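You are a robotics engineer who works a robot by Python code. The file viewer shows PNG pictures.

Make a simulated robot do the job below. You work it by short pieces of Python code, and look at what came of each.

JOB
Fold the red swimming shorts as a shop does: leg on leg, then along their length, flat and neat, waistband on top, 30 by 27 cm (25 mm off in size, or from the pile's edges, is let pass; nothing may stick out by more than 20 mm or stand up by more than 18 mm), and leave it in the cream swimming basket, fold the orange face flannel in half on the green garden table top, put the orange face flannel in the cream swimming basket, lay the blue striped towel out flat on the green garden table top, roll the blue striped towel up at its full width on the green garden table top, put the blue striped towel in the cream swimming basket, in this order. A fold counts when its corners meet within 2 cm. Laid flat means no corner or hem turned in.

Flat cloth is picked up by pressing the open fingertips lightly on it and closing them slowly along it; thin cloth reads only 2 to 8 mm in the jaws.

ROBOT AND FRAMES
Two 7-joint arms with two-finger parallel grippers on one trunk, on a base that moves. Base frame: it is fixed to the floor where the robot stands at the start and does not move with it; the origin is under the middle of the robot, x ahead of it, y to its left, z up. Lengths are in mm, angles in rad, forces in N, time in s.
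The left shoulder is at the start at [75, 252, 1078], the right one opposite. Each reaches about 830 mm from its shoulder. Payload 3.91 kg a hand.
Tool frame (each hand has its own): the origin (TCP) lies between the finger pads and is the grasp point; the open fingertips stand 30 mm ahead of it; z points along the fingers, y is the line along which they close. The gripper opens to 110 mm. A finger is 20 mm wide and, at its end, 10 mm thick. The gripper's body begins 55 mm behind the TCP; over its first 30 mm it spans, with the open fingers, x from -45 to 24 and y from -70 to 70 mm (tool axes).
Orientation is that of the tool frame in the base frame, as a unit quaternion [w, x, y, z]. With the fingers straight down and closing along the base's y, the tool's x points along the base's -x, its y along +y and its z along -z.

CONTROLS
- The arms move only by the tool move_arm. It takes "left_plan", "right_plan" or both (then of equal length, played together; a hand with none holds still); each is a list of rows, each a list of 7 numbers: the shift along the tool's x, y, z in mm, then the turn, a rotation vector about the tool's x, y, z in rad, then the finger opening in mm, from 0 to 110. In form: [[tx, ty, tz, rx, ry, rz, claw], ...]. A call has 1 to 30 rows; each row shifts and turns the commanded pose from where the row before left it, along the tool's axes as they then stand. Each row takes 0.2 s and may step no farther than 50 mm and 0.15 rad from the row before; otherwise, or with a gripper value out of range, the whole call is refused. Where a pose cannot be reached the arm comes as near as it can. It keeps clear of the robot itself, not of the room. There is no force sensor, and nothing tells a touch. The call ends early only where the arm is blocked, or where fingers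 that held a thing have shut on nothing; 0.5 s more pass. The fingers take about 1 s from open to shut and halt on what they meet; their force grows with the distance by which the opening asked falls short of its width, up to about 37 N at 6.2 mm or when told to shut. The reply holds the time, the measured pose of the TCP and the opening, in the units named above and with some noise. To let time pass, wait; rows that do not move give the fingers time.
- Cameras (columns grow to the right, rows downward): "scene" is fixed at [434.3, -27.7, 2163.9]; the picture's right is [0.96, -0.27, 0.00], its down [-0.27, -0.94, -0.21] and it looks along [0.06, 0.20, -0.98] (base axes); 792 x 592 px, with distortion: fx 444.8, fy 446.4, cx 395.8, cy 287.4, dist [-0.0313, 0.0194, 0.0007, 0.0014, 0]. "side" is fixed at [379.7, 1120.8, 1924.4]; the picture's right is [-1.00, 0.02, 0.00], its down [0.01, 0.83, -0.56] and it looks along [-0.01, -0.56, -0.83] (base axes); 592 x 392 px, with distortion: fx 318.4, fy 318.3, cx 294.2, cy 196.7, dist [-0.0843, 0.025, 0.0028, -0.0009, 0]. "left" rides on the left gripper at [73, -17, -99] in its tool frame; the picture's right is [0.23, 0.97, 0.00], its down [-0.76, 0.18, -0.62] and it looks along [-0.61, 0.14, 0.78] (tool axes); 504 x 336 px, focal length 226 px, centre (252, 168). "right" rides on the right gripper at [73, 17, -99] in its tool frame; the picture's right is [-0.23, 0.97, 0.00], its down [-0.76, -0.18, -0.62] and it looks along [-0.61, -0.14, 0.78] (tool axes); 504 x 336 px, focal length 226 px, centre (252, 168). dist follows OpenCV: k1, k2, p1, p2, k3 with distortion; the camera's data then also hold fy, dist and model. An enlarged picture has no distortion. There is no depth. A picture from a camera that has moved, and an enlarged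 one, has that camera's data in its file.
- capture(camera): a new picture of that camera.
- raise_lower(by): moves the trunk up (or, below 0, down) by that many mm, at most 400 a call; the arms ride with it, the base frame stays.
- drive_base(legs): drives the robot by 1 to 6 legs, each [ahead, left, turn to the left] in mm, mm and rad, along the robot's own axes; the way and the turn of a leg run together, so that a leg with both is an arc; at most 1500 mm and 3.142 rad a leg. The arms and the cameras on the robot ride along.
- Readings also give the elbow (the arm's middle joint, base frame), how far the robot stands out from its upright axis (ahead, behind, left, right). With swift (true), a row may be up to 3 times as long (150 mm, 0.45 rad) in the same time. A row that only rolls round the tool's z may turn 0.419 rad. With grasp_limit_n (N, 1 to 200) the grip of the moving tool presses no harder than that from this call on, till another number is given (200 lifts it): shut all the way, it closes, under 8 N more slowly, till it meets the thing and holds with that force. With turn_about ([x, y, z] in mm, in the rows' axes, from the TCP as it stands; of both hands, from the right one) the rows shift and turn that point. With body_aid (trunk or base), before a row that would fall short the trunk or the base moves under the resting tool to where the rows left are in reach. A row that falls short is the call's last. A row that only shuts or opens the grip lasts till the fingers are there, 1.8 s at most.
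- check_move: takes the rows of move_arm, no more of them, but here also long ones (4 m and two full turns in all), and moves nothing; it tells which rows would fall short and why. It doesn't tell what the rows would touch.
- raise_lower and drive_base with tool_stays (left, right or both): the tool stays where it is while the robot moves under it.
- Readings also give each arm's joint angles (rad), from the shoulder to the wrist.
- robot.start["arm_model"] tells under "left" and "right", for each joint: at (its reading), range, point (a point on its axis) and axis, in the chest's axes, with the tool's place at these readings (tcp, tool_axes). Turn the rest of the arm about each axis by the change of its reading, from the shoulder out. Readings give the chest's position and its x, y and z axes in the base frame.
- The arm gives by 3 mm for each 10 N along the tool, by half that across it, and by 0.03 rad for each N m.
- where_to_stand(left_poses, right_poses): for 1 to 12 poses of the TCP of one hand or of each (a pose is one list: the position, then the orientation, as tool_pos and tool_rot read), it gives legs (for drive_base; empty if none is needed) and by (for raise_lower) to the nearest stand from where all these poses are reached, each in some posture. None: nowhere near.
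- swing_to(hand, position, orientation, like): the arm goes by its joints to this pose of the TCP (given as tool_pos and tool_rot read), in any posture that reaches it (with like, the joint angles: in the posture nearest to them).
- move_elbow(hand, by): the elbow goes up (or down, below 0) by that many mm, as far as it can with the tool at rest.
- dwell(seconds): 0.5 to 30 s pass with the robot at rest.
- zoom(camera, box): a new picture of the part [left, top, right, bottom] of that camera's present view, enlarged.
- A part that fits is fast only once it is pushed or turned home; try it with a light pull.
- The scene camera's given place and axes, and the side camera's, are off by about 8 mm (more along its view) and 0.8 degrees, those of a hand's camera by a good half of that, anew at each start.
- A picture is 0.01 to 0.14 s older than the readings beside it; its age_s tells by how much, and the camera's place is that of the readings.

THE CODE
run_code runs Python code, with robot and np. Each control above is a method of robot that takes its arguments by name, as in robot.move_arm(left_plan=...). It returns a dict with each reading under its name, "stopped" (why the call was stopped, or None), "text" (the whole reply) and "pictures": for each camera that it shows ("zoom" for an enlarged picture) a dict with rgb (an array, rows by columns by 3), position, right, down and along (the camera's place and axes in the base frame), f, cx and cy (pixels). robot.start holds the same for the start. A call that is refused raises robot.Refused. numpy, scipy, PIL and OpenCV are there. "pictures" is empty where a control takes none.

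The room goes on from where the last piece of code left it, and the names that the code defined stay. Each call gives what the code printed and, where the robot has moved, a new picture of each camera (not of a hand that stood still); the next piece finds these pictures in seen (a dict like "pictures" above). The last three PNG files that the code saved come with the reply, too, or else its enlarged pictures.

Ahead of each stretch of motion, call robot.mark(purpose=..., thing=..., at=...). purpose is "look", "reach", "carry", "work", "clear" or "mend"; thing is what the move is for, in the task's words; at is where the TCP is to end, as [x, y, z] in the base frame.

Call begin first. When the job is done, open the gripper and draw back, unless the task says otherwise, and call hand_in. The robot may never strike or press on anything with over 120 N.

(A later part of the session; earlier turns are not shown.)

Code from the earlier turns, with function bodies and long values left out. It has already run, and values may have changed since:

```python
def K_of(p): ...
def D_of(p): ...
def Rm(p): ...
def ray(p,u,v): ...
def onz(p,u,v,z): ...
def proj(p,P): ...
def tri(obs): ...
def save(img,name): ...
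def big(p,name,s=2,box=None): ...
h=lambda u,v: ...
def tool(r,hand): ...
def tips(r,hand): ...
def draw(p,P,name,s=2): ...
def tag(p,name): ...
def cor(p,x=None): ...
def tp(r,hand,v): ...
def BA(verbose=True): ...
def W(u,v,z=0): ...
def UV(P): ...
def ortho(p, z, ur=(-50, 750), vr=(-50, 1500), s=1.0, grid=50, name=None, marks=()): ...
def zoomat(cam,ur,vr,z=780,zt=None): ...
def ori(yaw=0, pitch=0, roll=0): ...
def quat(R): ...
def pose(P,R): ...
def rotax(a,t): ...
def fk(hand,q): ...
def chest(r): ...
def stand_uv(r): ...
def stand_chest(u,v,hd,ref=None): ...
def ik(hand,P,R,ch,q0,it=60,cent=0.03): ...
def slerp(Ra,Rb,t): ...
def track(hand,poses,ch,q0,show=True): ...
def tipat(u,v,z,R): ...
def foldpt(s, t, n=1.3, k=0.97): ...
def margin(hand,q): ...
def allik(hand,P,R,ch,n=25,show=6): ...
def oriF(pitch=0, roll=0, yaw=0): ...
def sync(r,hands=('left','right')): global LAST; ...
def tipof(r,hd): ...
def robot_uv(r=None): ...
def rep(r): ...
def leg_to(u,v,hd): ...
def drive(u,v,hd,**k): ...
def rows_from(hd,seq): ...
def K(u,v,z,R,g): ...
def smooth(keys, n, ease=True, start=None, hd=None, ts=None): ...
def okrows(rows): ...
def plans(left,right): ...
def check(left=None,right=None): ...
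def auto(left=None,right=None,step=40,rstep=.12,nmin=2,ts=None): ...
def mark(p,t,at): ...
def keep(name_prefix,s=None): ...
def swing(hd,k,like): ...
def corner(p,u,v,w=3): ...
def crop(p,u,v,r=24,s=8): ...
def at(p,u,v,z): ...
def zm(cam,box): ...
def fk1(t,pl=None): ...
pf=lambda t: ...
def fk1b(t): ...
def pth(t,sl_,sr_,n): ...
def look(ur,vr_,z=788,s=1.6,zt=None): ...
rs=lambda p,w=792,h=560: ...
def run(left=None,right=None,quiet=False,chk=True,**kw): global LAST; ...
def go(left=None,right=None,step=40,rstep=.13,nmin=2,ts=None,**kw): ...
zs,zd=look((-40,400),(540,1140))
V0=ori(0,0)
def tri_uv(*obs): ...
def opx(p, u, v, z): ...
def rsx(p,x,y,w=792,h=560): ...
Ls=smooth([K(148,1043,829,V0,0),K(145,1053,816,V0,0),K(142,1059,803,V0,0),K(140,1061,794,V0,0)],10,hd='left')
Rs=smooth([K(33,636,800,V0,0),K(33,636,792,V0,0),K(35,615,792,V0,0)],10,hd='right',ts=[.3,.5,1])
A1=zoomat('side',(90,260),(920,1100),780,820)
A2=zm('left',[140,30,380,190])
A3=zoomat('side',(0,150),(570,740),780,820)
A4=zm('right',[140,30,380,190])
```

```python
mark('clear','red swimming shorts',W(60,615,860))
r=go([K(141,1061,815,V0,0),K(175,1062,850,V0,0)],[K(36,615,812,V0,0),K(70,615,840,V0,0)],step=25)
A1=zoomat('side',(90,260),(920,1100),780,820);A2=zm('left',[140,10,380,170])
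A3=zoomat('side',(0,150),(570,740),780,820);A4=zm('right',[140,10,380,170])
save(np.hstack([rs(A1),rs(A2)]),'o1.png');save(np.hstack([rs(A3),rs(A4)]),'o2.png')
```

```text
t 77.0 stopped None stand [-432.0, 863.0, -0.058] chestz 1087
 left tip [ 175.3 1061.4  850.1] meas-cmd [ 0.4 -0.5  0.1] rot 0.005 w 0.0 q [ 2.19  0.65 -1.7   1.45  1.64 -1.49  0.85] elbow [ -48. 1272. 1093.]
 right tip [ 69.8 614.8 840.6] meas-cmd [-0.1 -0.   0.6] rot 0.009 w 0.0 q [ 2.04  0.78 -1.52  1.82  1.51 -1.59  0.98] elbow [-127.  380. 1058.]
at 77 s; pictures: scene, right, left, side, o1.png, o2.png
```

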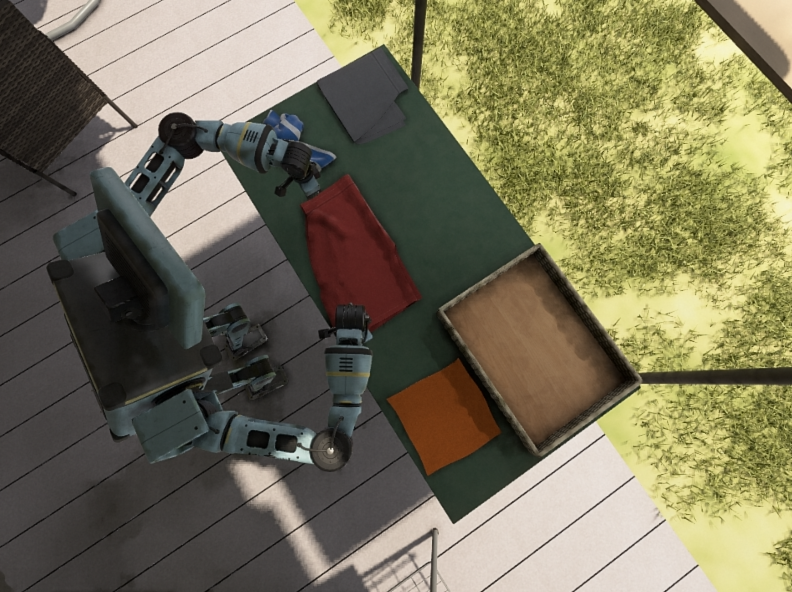

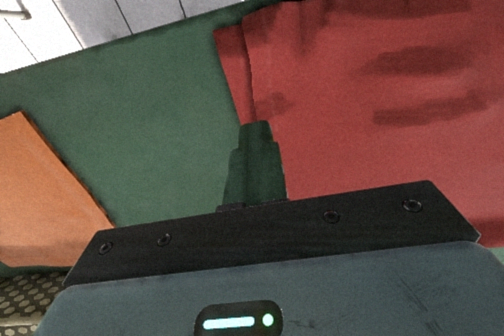

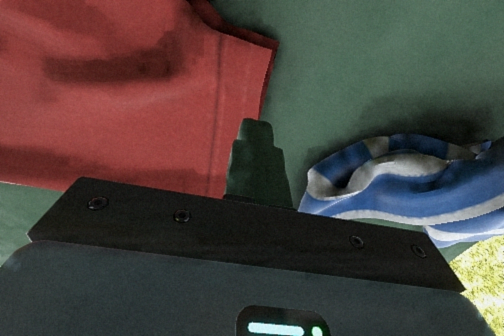

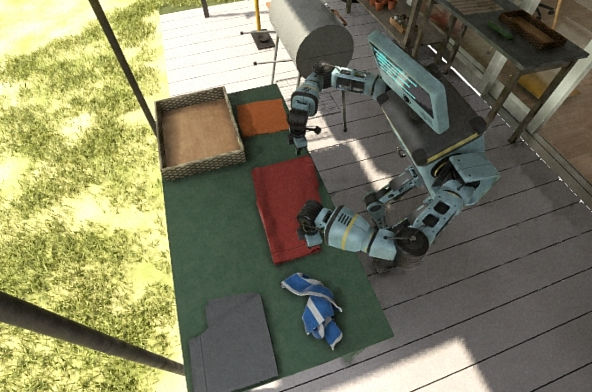

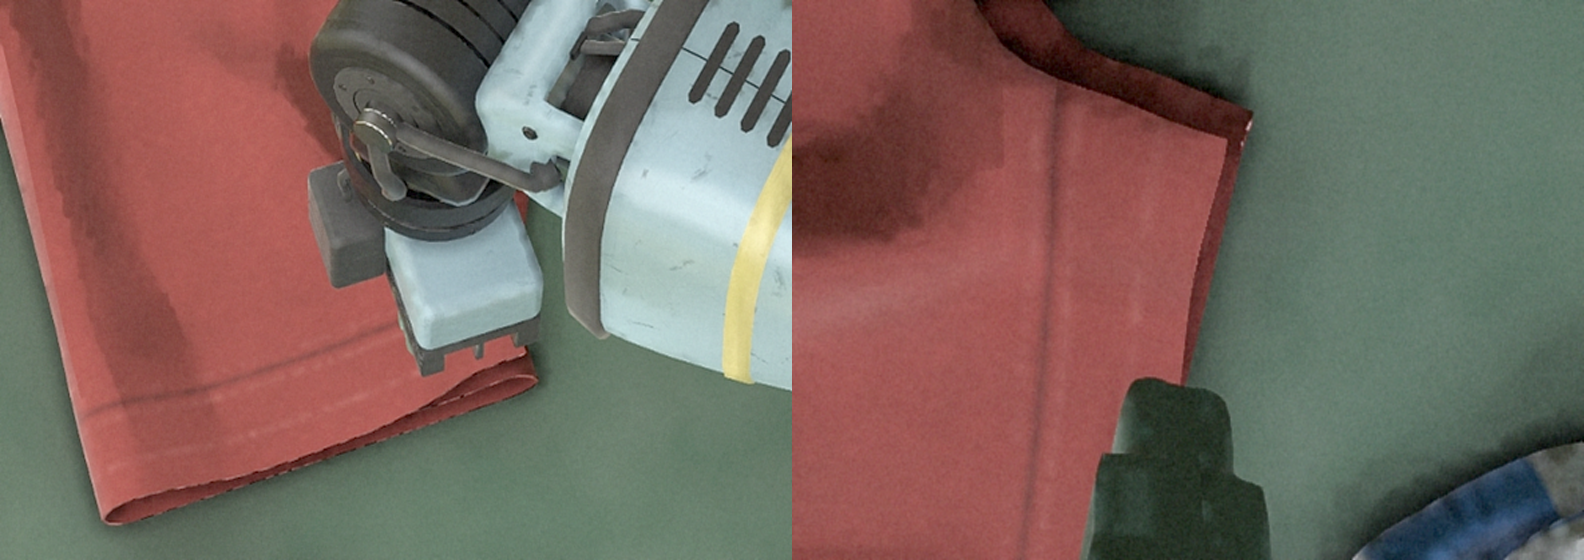

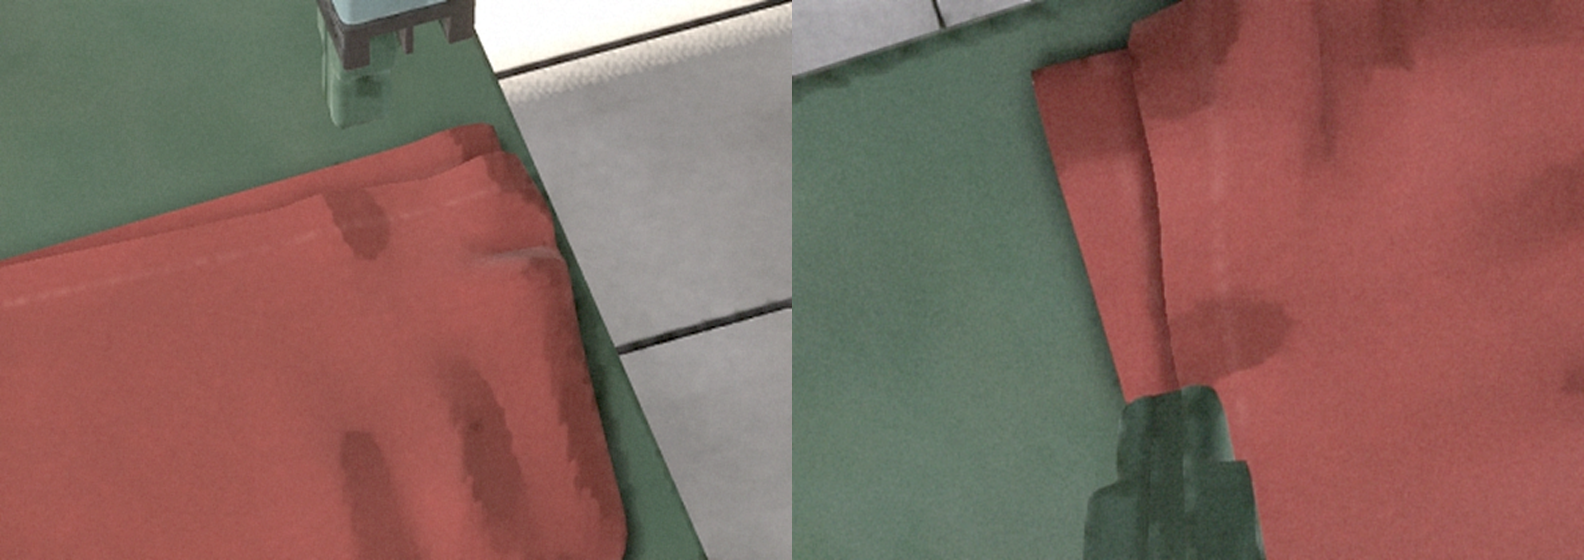

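```python
mark('mend','red swimming shorts',W(48,618,820))
r=go([K(152,1054,820,V0,0),K(146,1053,792,V0,0)],[K(48,636,815,V0,0),K(42,640,789,V0,0)],step=20,ts=[.55,1])
r=go(None,[K(49,617,789,V0,0)],step=6)
A3=zoomat('side',(0,330),(570,900),780,820);A4=zm('right',[140,10,380,170])
A1=zoomat('scene',(50,340),(800,1100),780,820);A2=zm('left',[100,10,340,170])
save(np.hstack([rs(A1),rs(A2)]),'o1.png');save(np.hstack([rs(A3),rs(A4)]),'o2.png')
```

```text
t 78.4 stopped None stand [-432.0, 863.0, -0.058] chestz 1087
 left tip [ 145.6 1052.8  792.7] meas-cmd [-0.2 -0.3  0.7] rot 0.006 w 0.0 q [ 2.11  0.68 -1.75  1.57  1.57 -1.39  0.95] elbow [ -54. 1281. 1070.]
 right tip [ 42.2 639.8 789.1] meas-cmd [0.2 0.  0.1] rot 0.010 w 0.0 q [ 1.94  0.76 -1.56  1.91  1.41 -1.52  1.09] elbow [-127.  384. 1032.]
t 79.8 stopped None stand [-433.0, 863.0, -0.058] chestz 1087
 left tip [ 145.6 1053.   792.8] meas-cmd [-0.3 -0.1  0.8] rot 0.006 w 0.0 q [ 2.11  0.68 -1.75  1.57  1.57 -1.39  0.95] elbow [ -53. 1282. 1070.]
 right tip [ 48.8 617.1 789.5] meas-cmd [-0.1  0.2  0.5] rot 0.007 w 0.0 q [ 1.94  0.81 -1.54  1.88  1.42 -1.52  1.02] elbow [-137.  373. 1033.]
at 80 s; pictures: scene, right, left, side, o1.png, o2.png
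```

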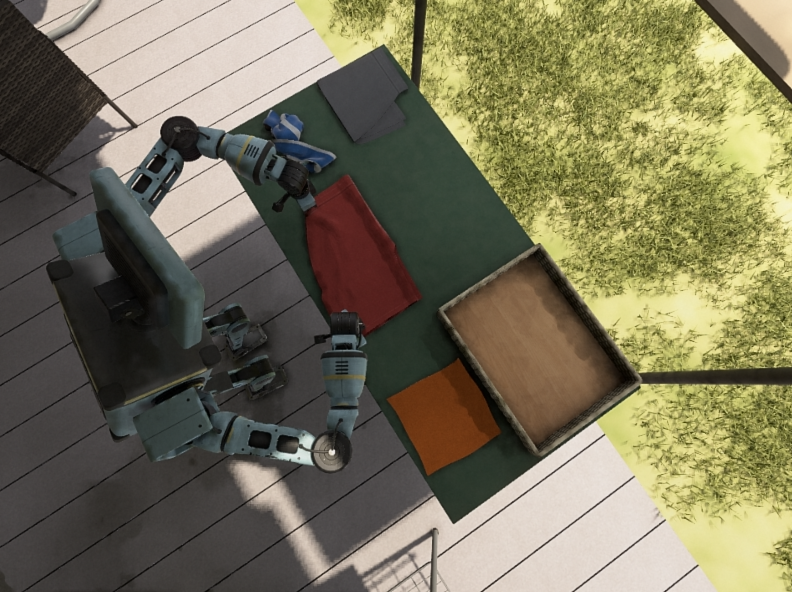

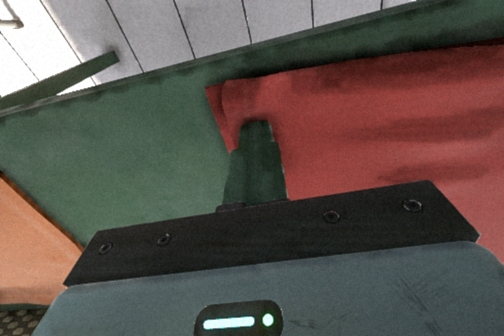

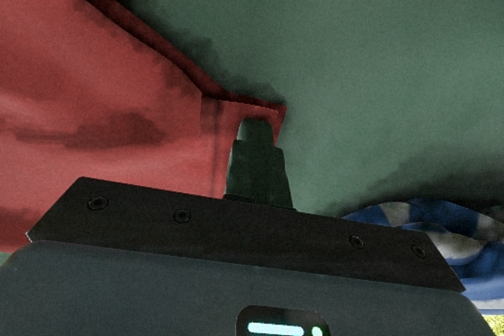

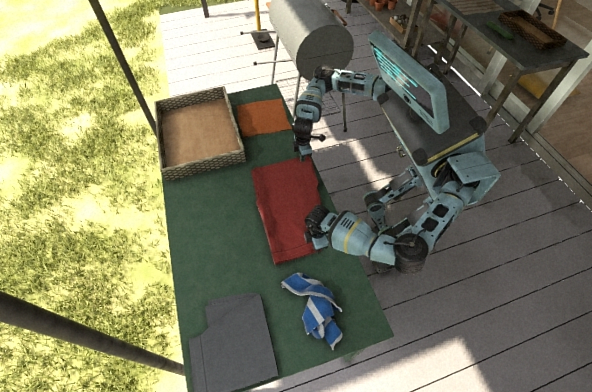

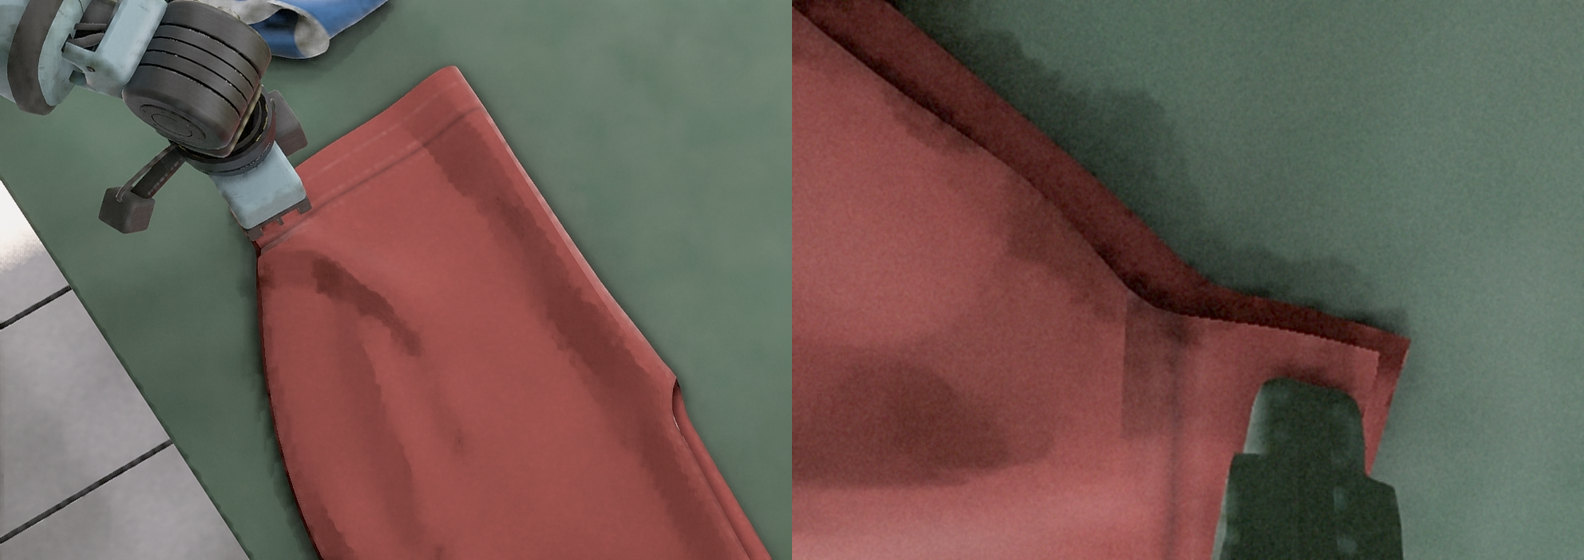

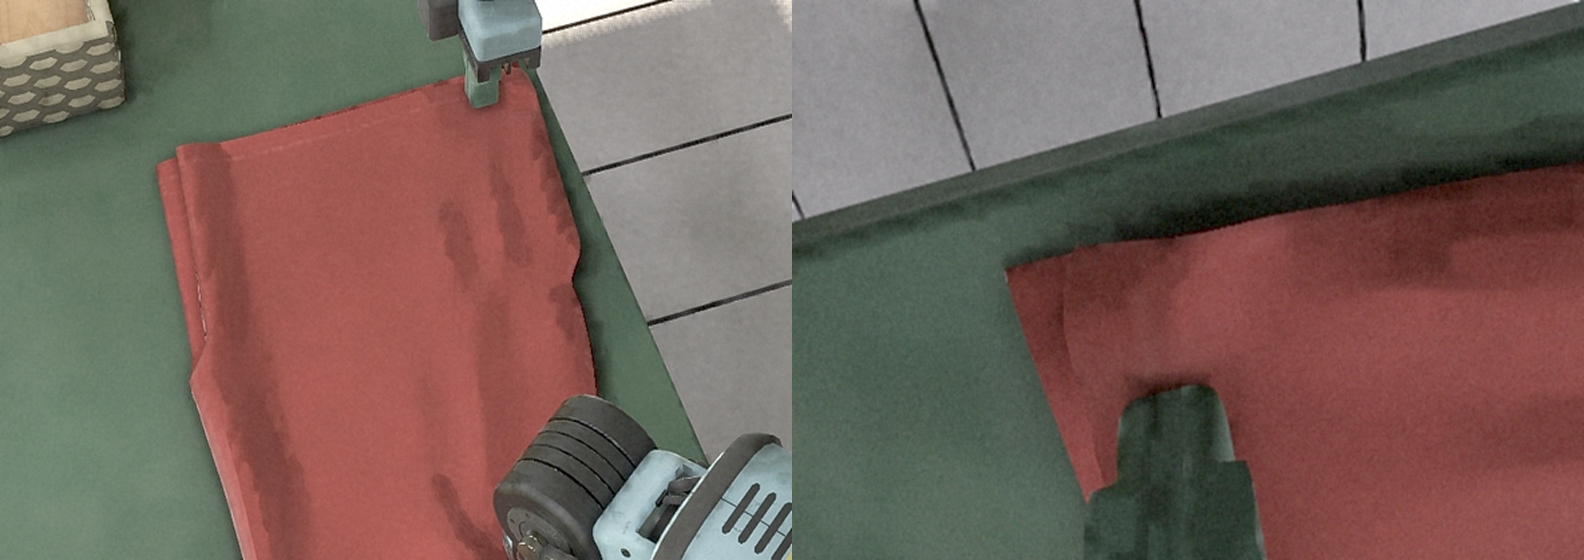

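```python
import time,itertools
def dist_seg(p1,q1,p2,q2):
    t=np.linspace(0,1,8)[:,None];A=p1+(q1-p1)*t;B=p2+(q2-p2)*t
    return np.linalg.norm(A[:,None]-B[None],axis=2).min()
def evalpath(stand,paths,q0s,show=False):
    ch=stand_chest(*stand);worst=9;err=0;Q={};
    for hd,ks in paths.items():
        q=np.array(q0s[hd]);Q[hd]=[]
        for k in ks:
            q,ep,er,ps=ik(hd,k[0],k[1],ch,q,it=40,cent=.12);err=max(err,ep+100*er);m=margin(hd,q)
            m=min(m,(q[3]-.25));worst=min(worst,m);Q[hd].append((q,ps,ep))
            if show: print(hd,UV(k[0]).round(),q.round(2),'err %.0f'%ep,'m %.2f'%m,'elb',ps[3].round(),'wr',ps[5].round())
    dmin=999;body=999
    for hd in paths:
        for q,ps,_ in Q[hd]:
            for t in np.linspace(0,1,6):
                p=ps[3]+(ps[5]-ps[3])*t
                body=min(body,np.hypot(max(0,p[0]-110),max(0,abs(p[1])-180)))
    if len(paths)==2:
        for (q,a_,_),(q2,b_,_) in zip(Q['left'],Q['right']): dmin=min(dmin,dist_seg(a_[3],a_[5],b_[3],b_[5]))
    return round(worst,2),round(err,1),round(dmin),round(body)
Q0={'left':[2.1,.5,-1.7,1.4,1.55,-1.4,.9],'right':[2.0,.6,-1.55,1.6,1.45,-1.5,1.]}
def f2(u,tl): return [K(u,630,785,ori(0,0,.35),0),K(u,813,960,ori(0,0,-.1),0),K(u,965,815,ori(0,0,-tl),0)]
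t0=time.time();res=[]
for su,sv,sh in itertools.product((-220,-290,-360),(700,780,860,940),(-.5,-.3,-.1)):
    e_=evalpath((su,sv,sh),{'left':f2(248,.5),'right':f2(45,.5)},Q0);res.append((e_,(su,sv,sh)))
res.sort(key=lambda x:(x[0][1]>3,-x[0][0],x[0][1]))
for x in res[:8]: print(x)
print(time.time()-t0)
```

```text
((np.float64(0.02), np.float64(85.5), 185, 34), (-220, 940, -0.3))
((np.float64(0.02), np.float64(88.1), 168, 19), (-220, 860, -0.1))
((np.float64(0.02), np.float64(95.3), 190, 33), (-220, 940, -0.5))
((np.float64(0.02), np.float64(103.0), 186, 91), (-290, 940, -0.3))
((np.float64(0.02), np.float64(115.0), 165, 78), (-290, 860, -0.1))
((np.float64(0.02), np.float64(122.7), 179, 14), (-220, 860, -0.3))
((np.float64(0.02), np.float64(124.0), 181, 131), (-360, 940, -0.3))
((np.float64(0.02), np.float64(124.3), 188, 71), (-290, 860, -0.3))
0.925889253616333
at 80 s; pictures: none, as the robot has not moved
```

```python
def search(paths,us,vs,hs,n=6,q0=None):
    res=[]
    for s in itertools.product(us,vs,hs):
        e_=evalpath(s,paths,q0 or Q0);res.append(([float(x) for x in e_],s))
    res.sort(key=lambda x:(x[0][1]>3,-min(x[0][0],x[0][3]/150),x[0][1]))
    for x in res[:n]: print(x)
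    return res
first=lambda u:[K(u,612,783,ori(0,0,.17),0),K(u,632,785,ori(0,0,.35),0),K(u,813,960,ori(0,0,0),0)]
res=search({'left':first(248),'right':first(45)},(-220,-260,-300,-340,-380),range(560,960,50),(-.7,-.5,-.3,-.1))
for tl in(.45,.7):
    second=lambda u:[K(u,813,960,ori(0,0,0),0),K(u,900,890,ori(0,0,-tl*.7),0),K(u,965,812,ori(0,0,-tl),0)]
    print(tl);res=search({'left':second(248),'right':second(45)},(-220,-260,-300,-340,-380),range(800,1300,50),(-.7,-.5,-.3,-.1))
```

```text
([0.27, 0.4, 194.0, 69.0], (-300, 860, -0.5))
([0.29, 0.4, 201.0, 39.0], (-260, 860, -0.5))
([0.26, 0.5, 203.0, 43.0], (-260, 910, -0.7))
([0.23, 0.4, 175.0, 98.0], (-340, 860, -0.5))
([0.21, 0.6, 196.0, 39.0], (-260, 810, -0.3))
([0.2, 0.3, 199.0, 69.0], (-300, 910, -0.7))
0.45
([0.32, 0.3, 203.0, 129.0], (-220, 1200, -0.7))
([0.29, 0.4, 200.0, 147.0], (-260, 1200, -0.7))
([0.25, 0.3, 203.0, 106.0], (-220, 1150, -0.5))
([0.25, 0.6, 191.0, 150.0], (-300, 1200, -0.7))
([0.23, 0.4, 197.0, 100.0], (-260, 1050, -0.3))
([0.23, 0.4, 196.0, 132.0], (-260, 1150, -0.5))
0.7
([0.15, 0.3, 203.0, 99.0], (-220, 1150, -0.5))
([0.15, 0.3, 196.0, 112.0], (-260, 1150, -0.5))
([0.14, 0.3, 203.0, 114.0], (-220, 1200, -0.7))
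([0.14, 0.6, 195.0, 126.0], (-220, 1250, -0.7))
([0.12, 0.5, 200.0, 120.0], (-260, 1200, -0.7))
([0.11, 0.5, 198.0, 81.0], (-220, 1100, -0.3))
at 80 s; pictures: none, as the robot has not moved
```

```python
second=lambda u:[K(u,813,960,ori(0,0,0),0),K(u,900,890,ori(0,0,-.4),0),K(u,965,812,ori(0,0,-.55),0),K(u,845,790,ori(0,0,.35),0)]
res=search({'left':second(255),'right':second(60)},(-220,-250,-280,-310),range(950,1200,30),(-.7,-.55,-.4,-.25))
mark('clear','red swimming shorts',W(60,617,920))
r=go([K(147,1053,820,V0,10),K(110,1000,900,ori(.3,0),60)],[K(50,617,820,V0,10),K(20,650,900,ori(.3,0),60)],step=35,ts=[.25,1])
mark('reach','red swimming shorts',W(45,612,850))
r=drive(-295,860,-.5)
zs,zd=look((-40,400),(540,1140))
```

```text
([0.21, 0.4, 192.0, 126.0], (-220, 1190, -0.7))
([0.19, 0.6, 186.0, 133.0], (-250, 1190, -0.7))
([0.18, 0.5, 194.0, 105.0], (-220, 1130, -0.55))
([0.17, 0.6, 188.0, 120.0], (-250, 1130, -0.55))
([0.15, 0.6, 178.0, 126.0], (-280, 1130, -0.55))
([0.14, 0.3, 195.0, 111.0], (-220, 1160, -0.7))
t 81.6 stopped None stand [-432.0, 863.0, -0.058] chestz 1092
 left tip [110.3 999.6 901.1] meas-cmd [ 0.3 -0.3  1.1] rot 0.005 w 59.5 q [ 2.28  0.63 -1.68  1.7   1.7  -1.54  1.42] elbow [ -48. 1265. 1126.]
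 right tip [ 20.  650.  899.6] meas-cmd [-0.1  0.3 -0.4] rot 0.011 w 60.2 q [ 2.12  0.77 -1.45  2.01  1.61 -1.69  0.88] elbow [-126.  382. 1085.]
t 83.6 stopped None stand [-294.0, 862.0, -0.498] chestz 1091
 left tip [254.7 754.7 900.4] meas-cmd [0. 0. 0.] rot 0.000 w 59.5 q [ 2.28  0.63 -1.68  1.7   1.7  -1.54  1.42] elbow [ 223. 1062. 1125.]
 right tip [ 25.  475.9 899.5] meas-cmd [0. 0. 0.] rot 0.000 w 60.2 q [ 2.12  0.77 -1.45  2.01  1.62 -1.69  0.88] elbow [-221.  294. 1085.]
at 84 s; pictures: scene, right, left, side, o1.png, o2.png
```

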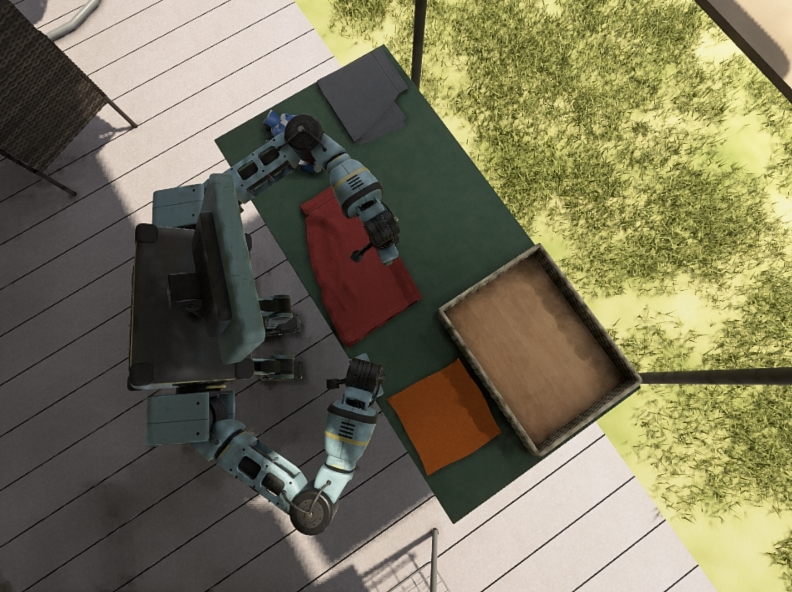

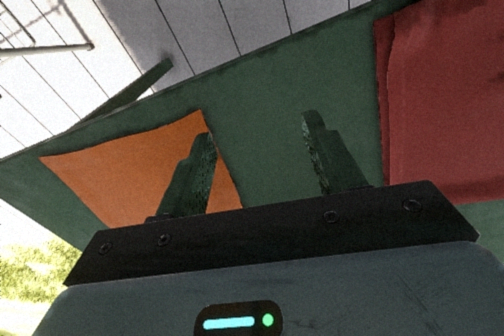

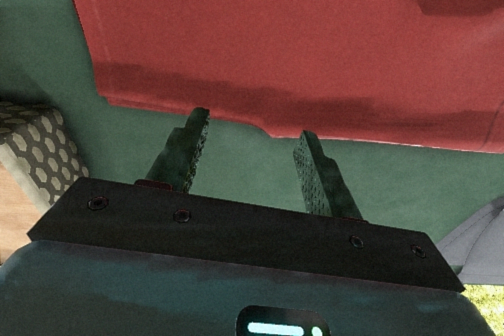

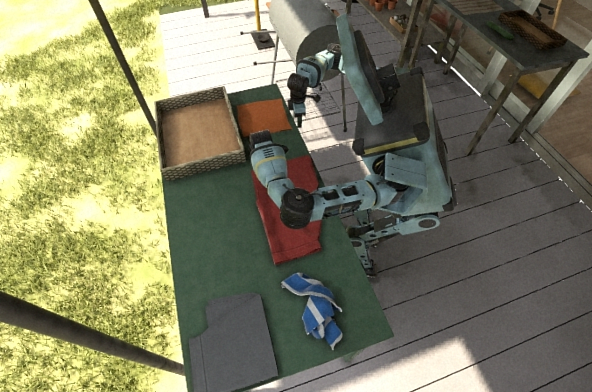

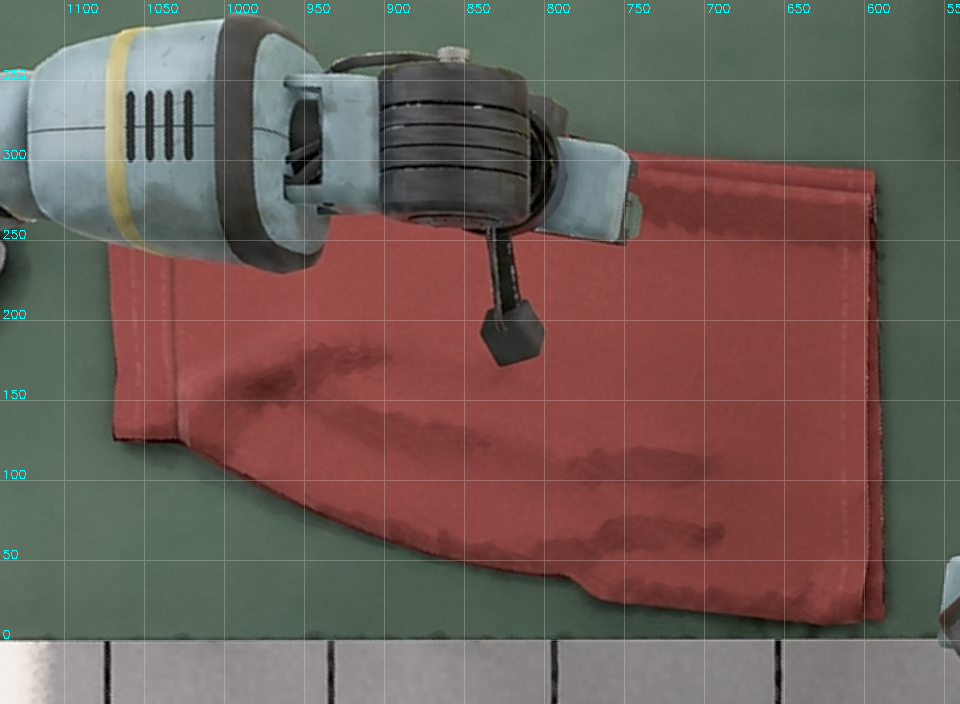

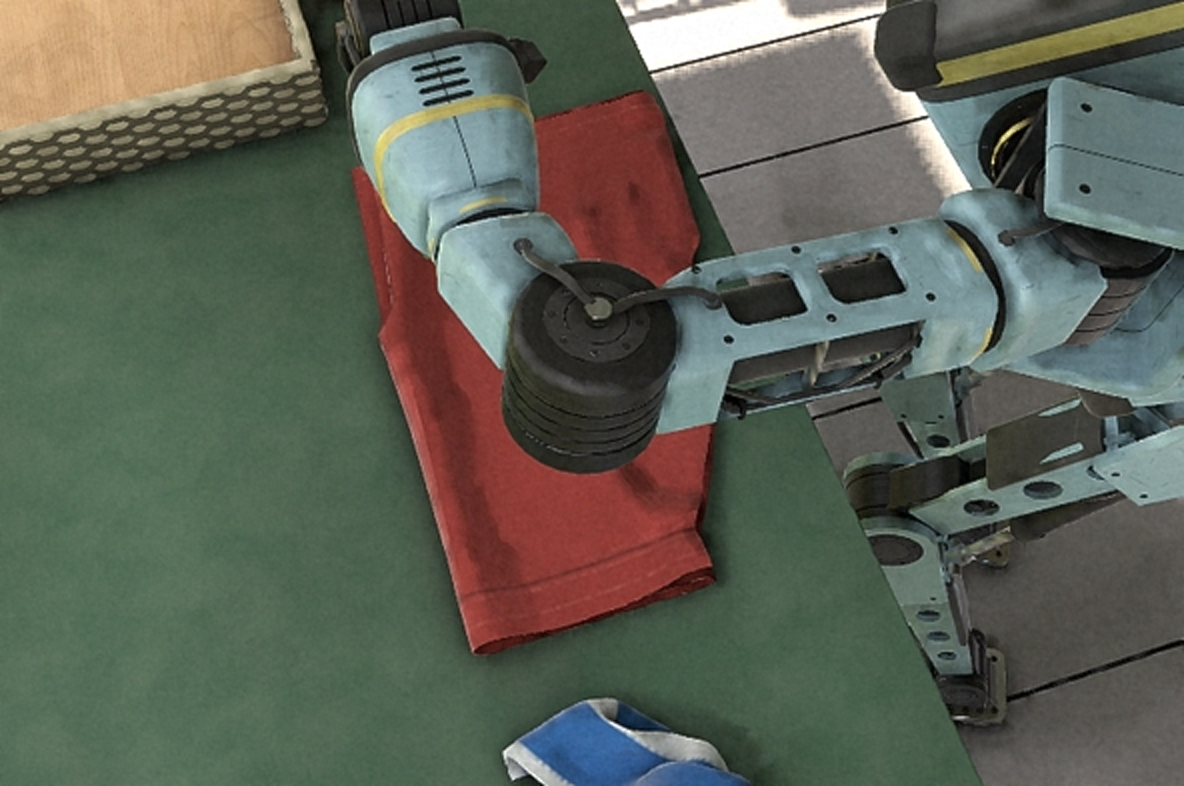

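```python
def edgepose(u,vin,zout,w,rho,g=None,yaw=0):
    return K(u,vin-w/2*np.cos(rho),zout+(w/2+7)*np.sin(rho),ori(yaw,0,rho),w if g is None else g)
rho0=np.arcsin(12/77)
mark('reach','red swimming shorts',W(48,613,815))
r=go([K(246,650,860,ori(0,0,.12),70),edgepose(245,649,797,70,rho0)],[K(42,590,860,ori(0,0,.12),70),edgepose(48,647,797,70,rho0)],step=30,ts=[.65,1])
r=go([edgepose(245,649,778.5,70,rho0)],[edgepose(48,647,777.5,70,rho0)],step=6)
A1=zm('left',[140,60,380,220]);A2=zm('right',[140,60,380,220]);save(np.hstack([rs(A1),rs(A2)]),'o1.png')
```

```text
t 85.7 stopped None stand [-294.0, 862.0, -0.498] chestz 1091
 left tip [244.3 614.6 803.2] meas-cmd [-0.7  0.2 -0.4] rot 0.003 w 70.3 q [ 2.1   0.06 -1.77  1.03  1.64 -1.55  1.46] elbow [ 181.  878. 1071.]
 right tip [ 48.1 612.7 803.9] meas-cmd [0.2 0.4 0.3] rot 0.003 w 70.3 q [ 1.91  0.51 -1.53  1.98  1.47 -1.46  0.97] elbow [-149.  342. 1021.]
t 86.8 stopped None stand [-294.0, 862.0, -0.498] chestz 1092
 left tip [244.4 614.4 790.4] meas-cmd [-0.7  0.3  5.4] rot 0.011 w 70.0 q [ 2.08  0.06 -1.77  1.02  1.63 -1.53  1.46] elbow [ 180.  878. 1063.]
 right tip [ 48.1 612.4 790.1] meas-cmd [-0.   0.4  6.1] rot 0.018 w 70.0 q [ 1.89  0.5  -1.55  1.97  1.44 -1.45  0.97] elbow [-150.  344. 1014.]
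at 87 s; pictures: scene, right, left, side, o1.png
```

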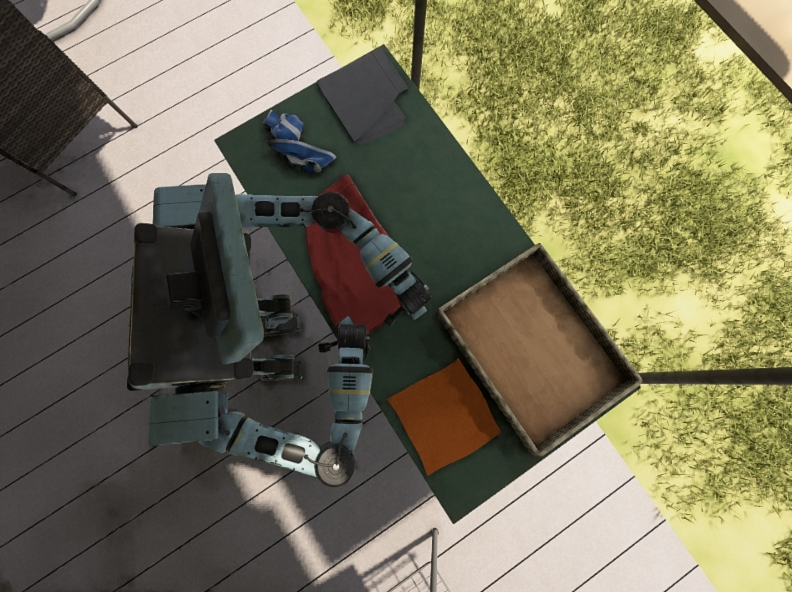

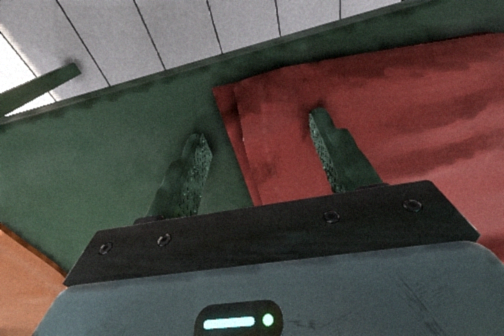

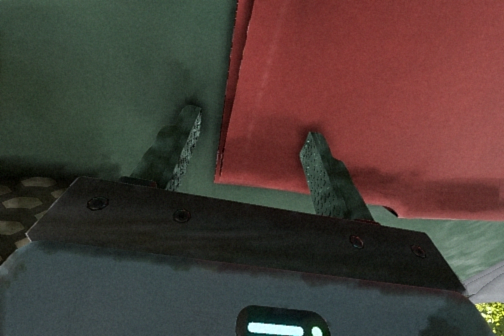

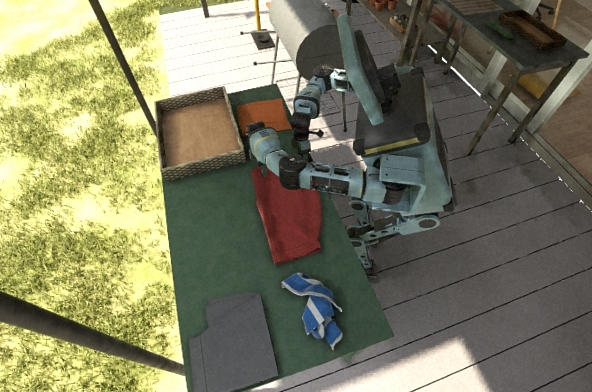

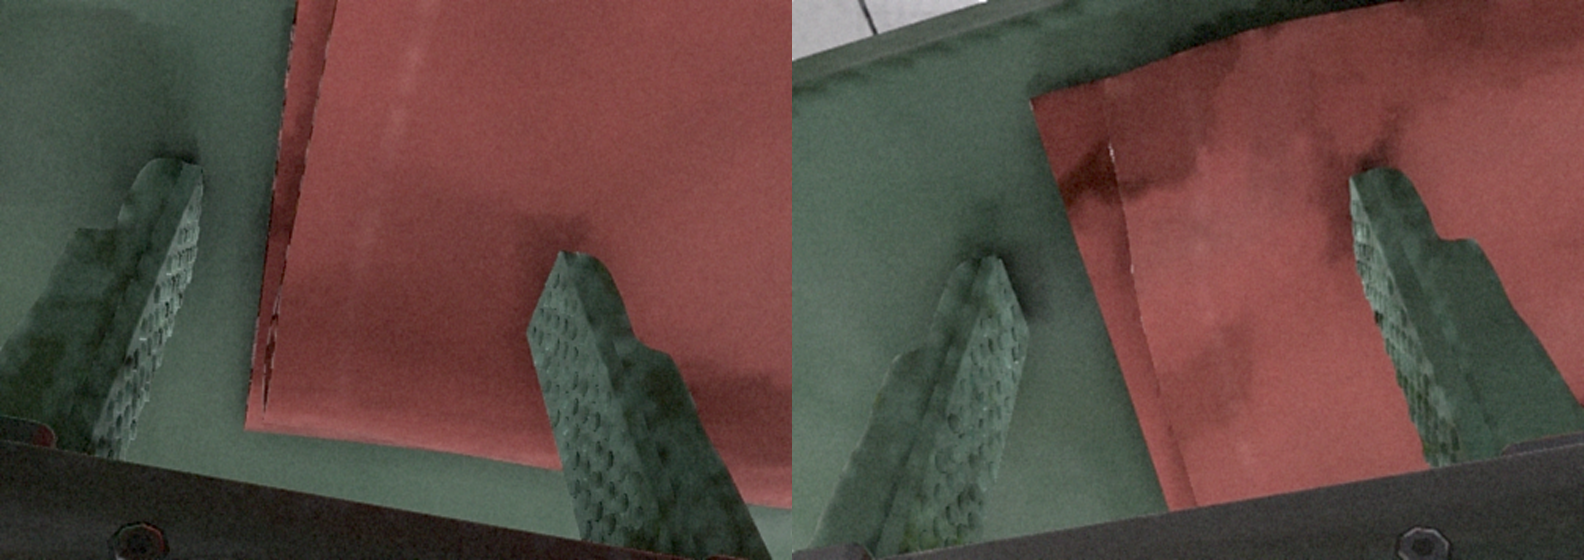

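```python
mark('work','red swimming shorts',W(48,642,815))
ws=[70,64,58,52,46,40,34,28,22,16,10,0,0,0]
def sweep(u,vin,zo,dz=7.5,cap=.25,ws=ws,wmin=10):
    out=[]
    for w in ws:
        we=max(w,wmin);out.append(edgepose(u,vin,zo,we,min(cap,np.arcsin(dz/(we+7))),g=w))
    return out
r=run(sweep(245,649,782.4),sweep(48,647,782.2))
A1=zm('left',[140,40,380,200]);A2=zm('right',[140,40,380,200]);save(np.hstack([rs(A1),rs(A2)]),'o1.png')
A3=zoomat('scene',(0,330),(540,800),780,820);A4=zoomat('side',(0,330),(540,800),780,820);save(np.hstack([rs(A3),rs(A4)]),'o2.png')
```

```text
t 90.2 stopped None stand [-294.0, 862.0, -0.498] chestz 1091
 left tip [244.9 644.8 790.6] meas-cmd [-0.2  0.4  5.2] rot 0.010 w 4.9 q [ 2.1   0.07 -1.82  1.05  1.65 -1.61  1.47] elbow [ 184.  883. 1067.]
 right tip [ 47.9 643.  790.3] meas-cmd [-0.2  0.9  5.2] rot 0.007 w 8.4 q [ 1.86  0.48 -1.53  1.97  1.47 -1.38  0.97] elbow [-146.  348. 1005.]
at 90 s; pictures: scene, right, left, side, o1.png, o2.png
```

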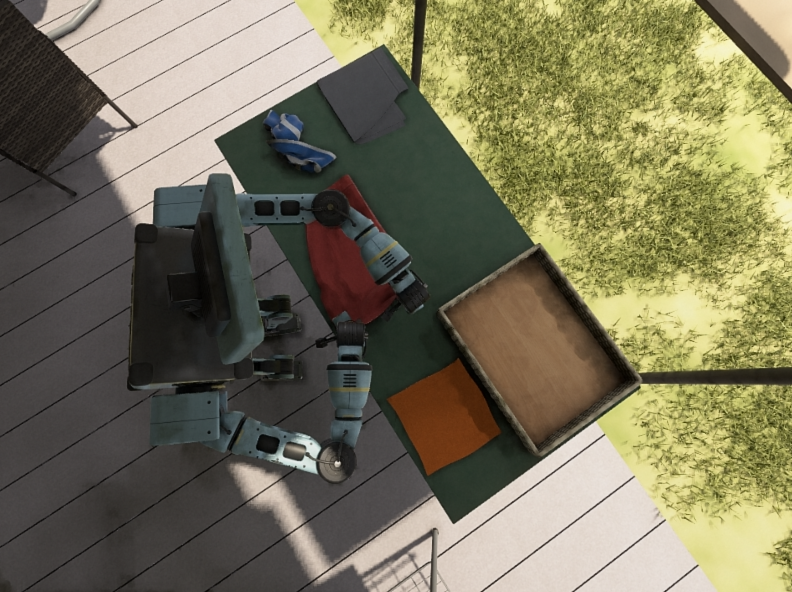

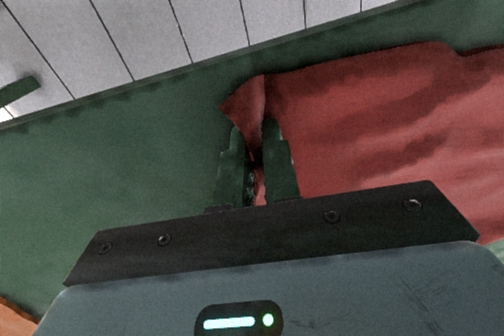

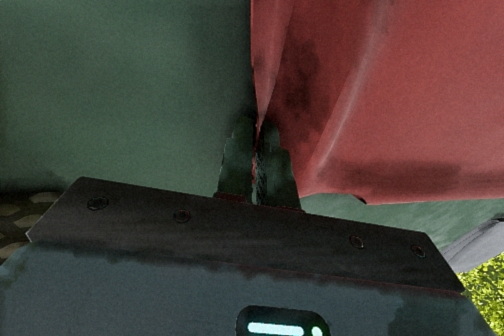

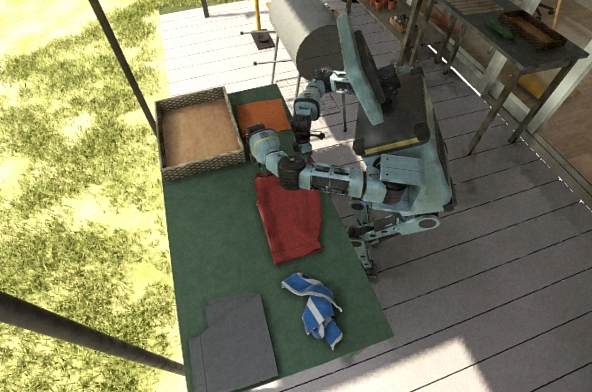

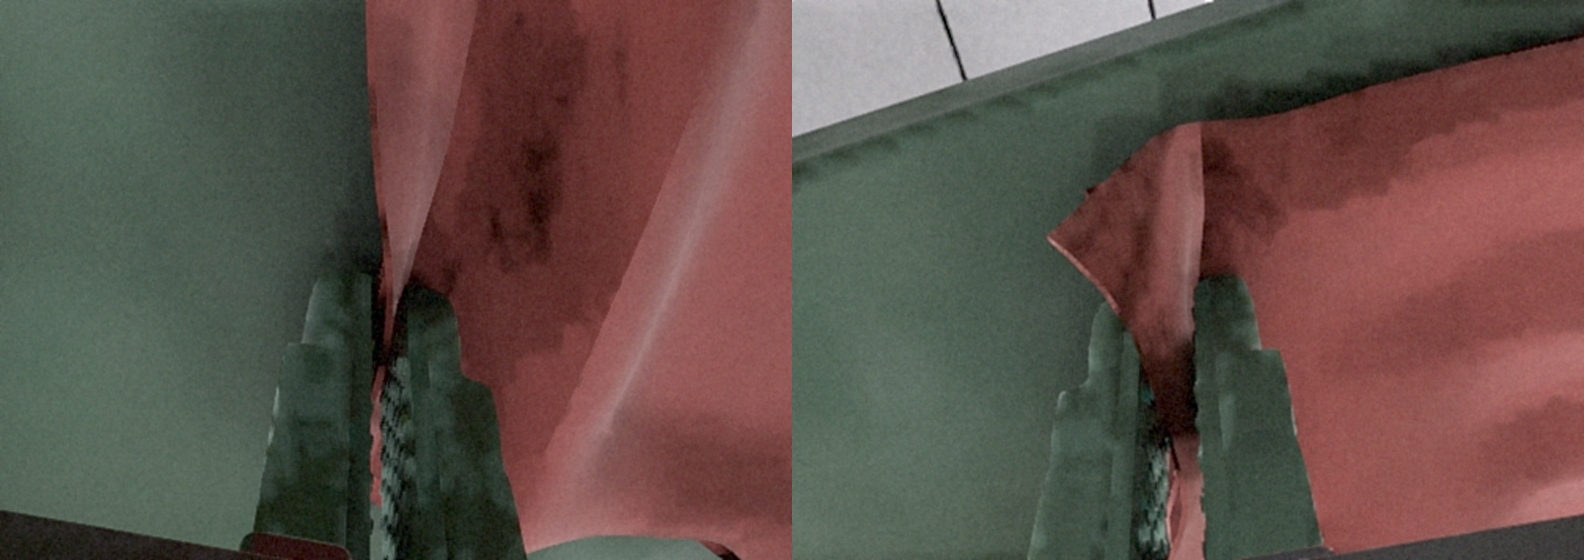

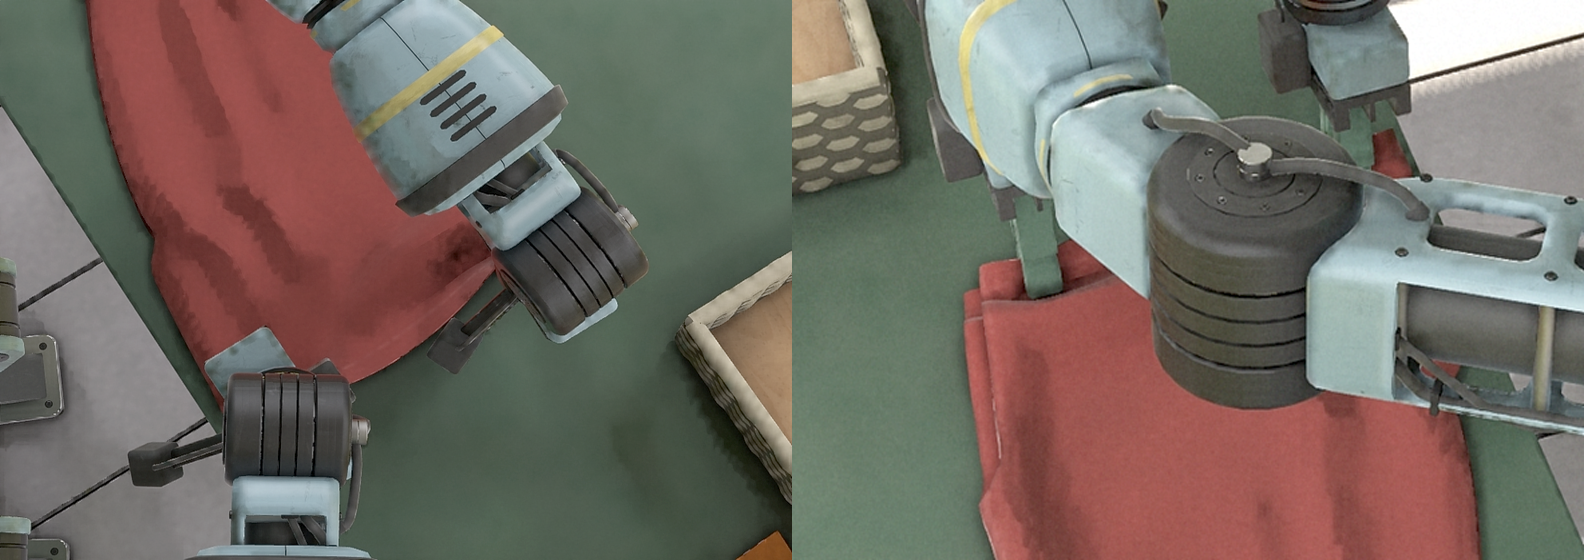

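```python
mark('work','red swimming shorts',W(48,680,880))
r=go([K(245,652,815,ori(0,0,.22),0),K(245,675,855,ori(0,0,.15),0)],[K(48,652,815,ori(0,0,.22),0),K(48,680,855,ori(0,0,.15),0)],step=18)
A1=zm('left',[100,0,420,213]);A2=zm('right',[100,0,420,213]);save(np.hstack([rs(A1),rs(A2)]),'o1.png')
A3=zoomat('scene',(0,330),(540,860),780,860);A4=zoomat('side',(0,330),(540,860),780,860);save(np.hstack([rs(A3),rs(A4)]),'o2.png')
```

```text
t 91.9 stopped None stand [-294.0, 862.0, -0.498] chestz 1091
 left tip [244.3 675.  856. ] meas-cmd [-0.7  0.   1. ] rot 0.002 w 3.8 q [ 2.21  0.28 -1.74  1.36  1.69 -1.6   1.56] elbow [ 211.  947. 1108.]
 right tip [ 48.6 680.4 855.6] meas-cmd [0.6 0.2 0.5] rot 0.005 w 7.3 q [ 1.99  0.33 -1.47  2.    1.55 -1.53  1.16] elbow [-102.  379. 1044.]
at 92 s; pictures: scene, right, left, side, o1.png, o2.png
```

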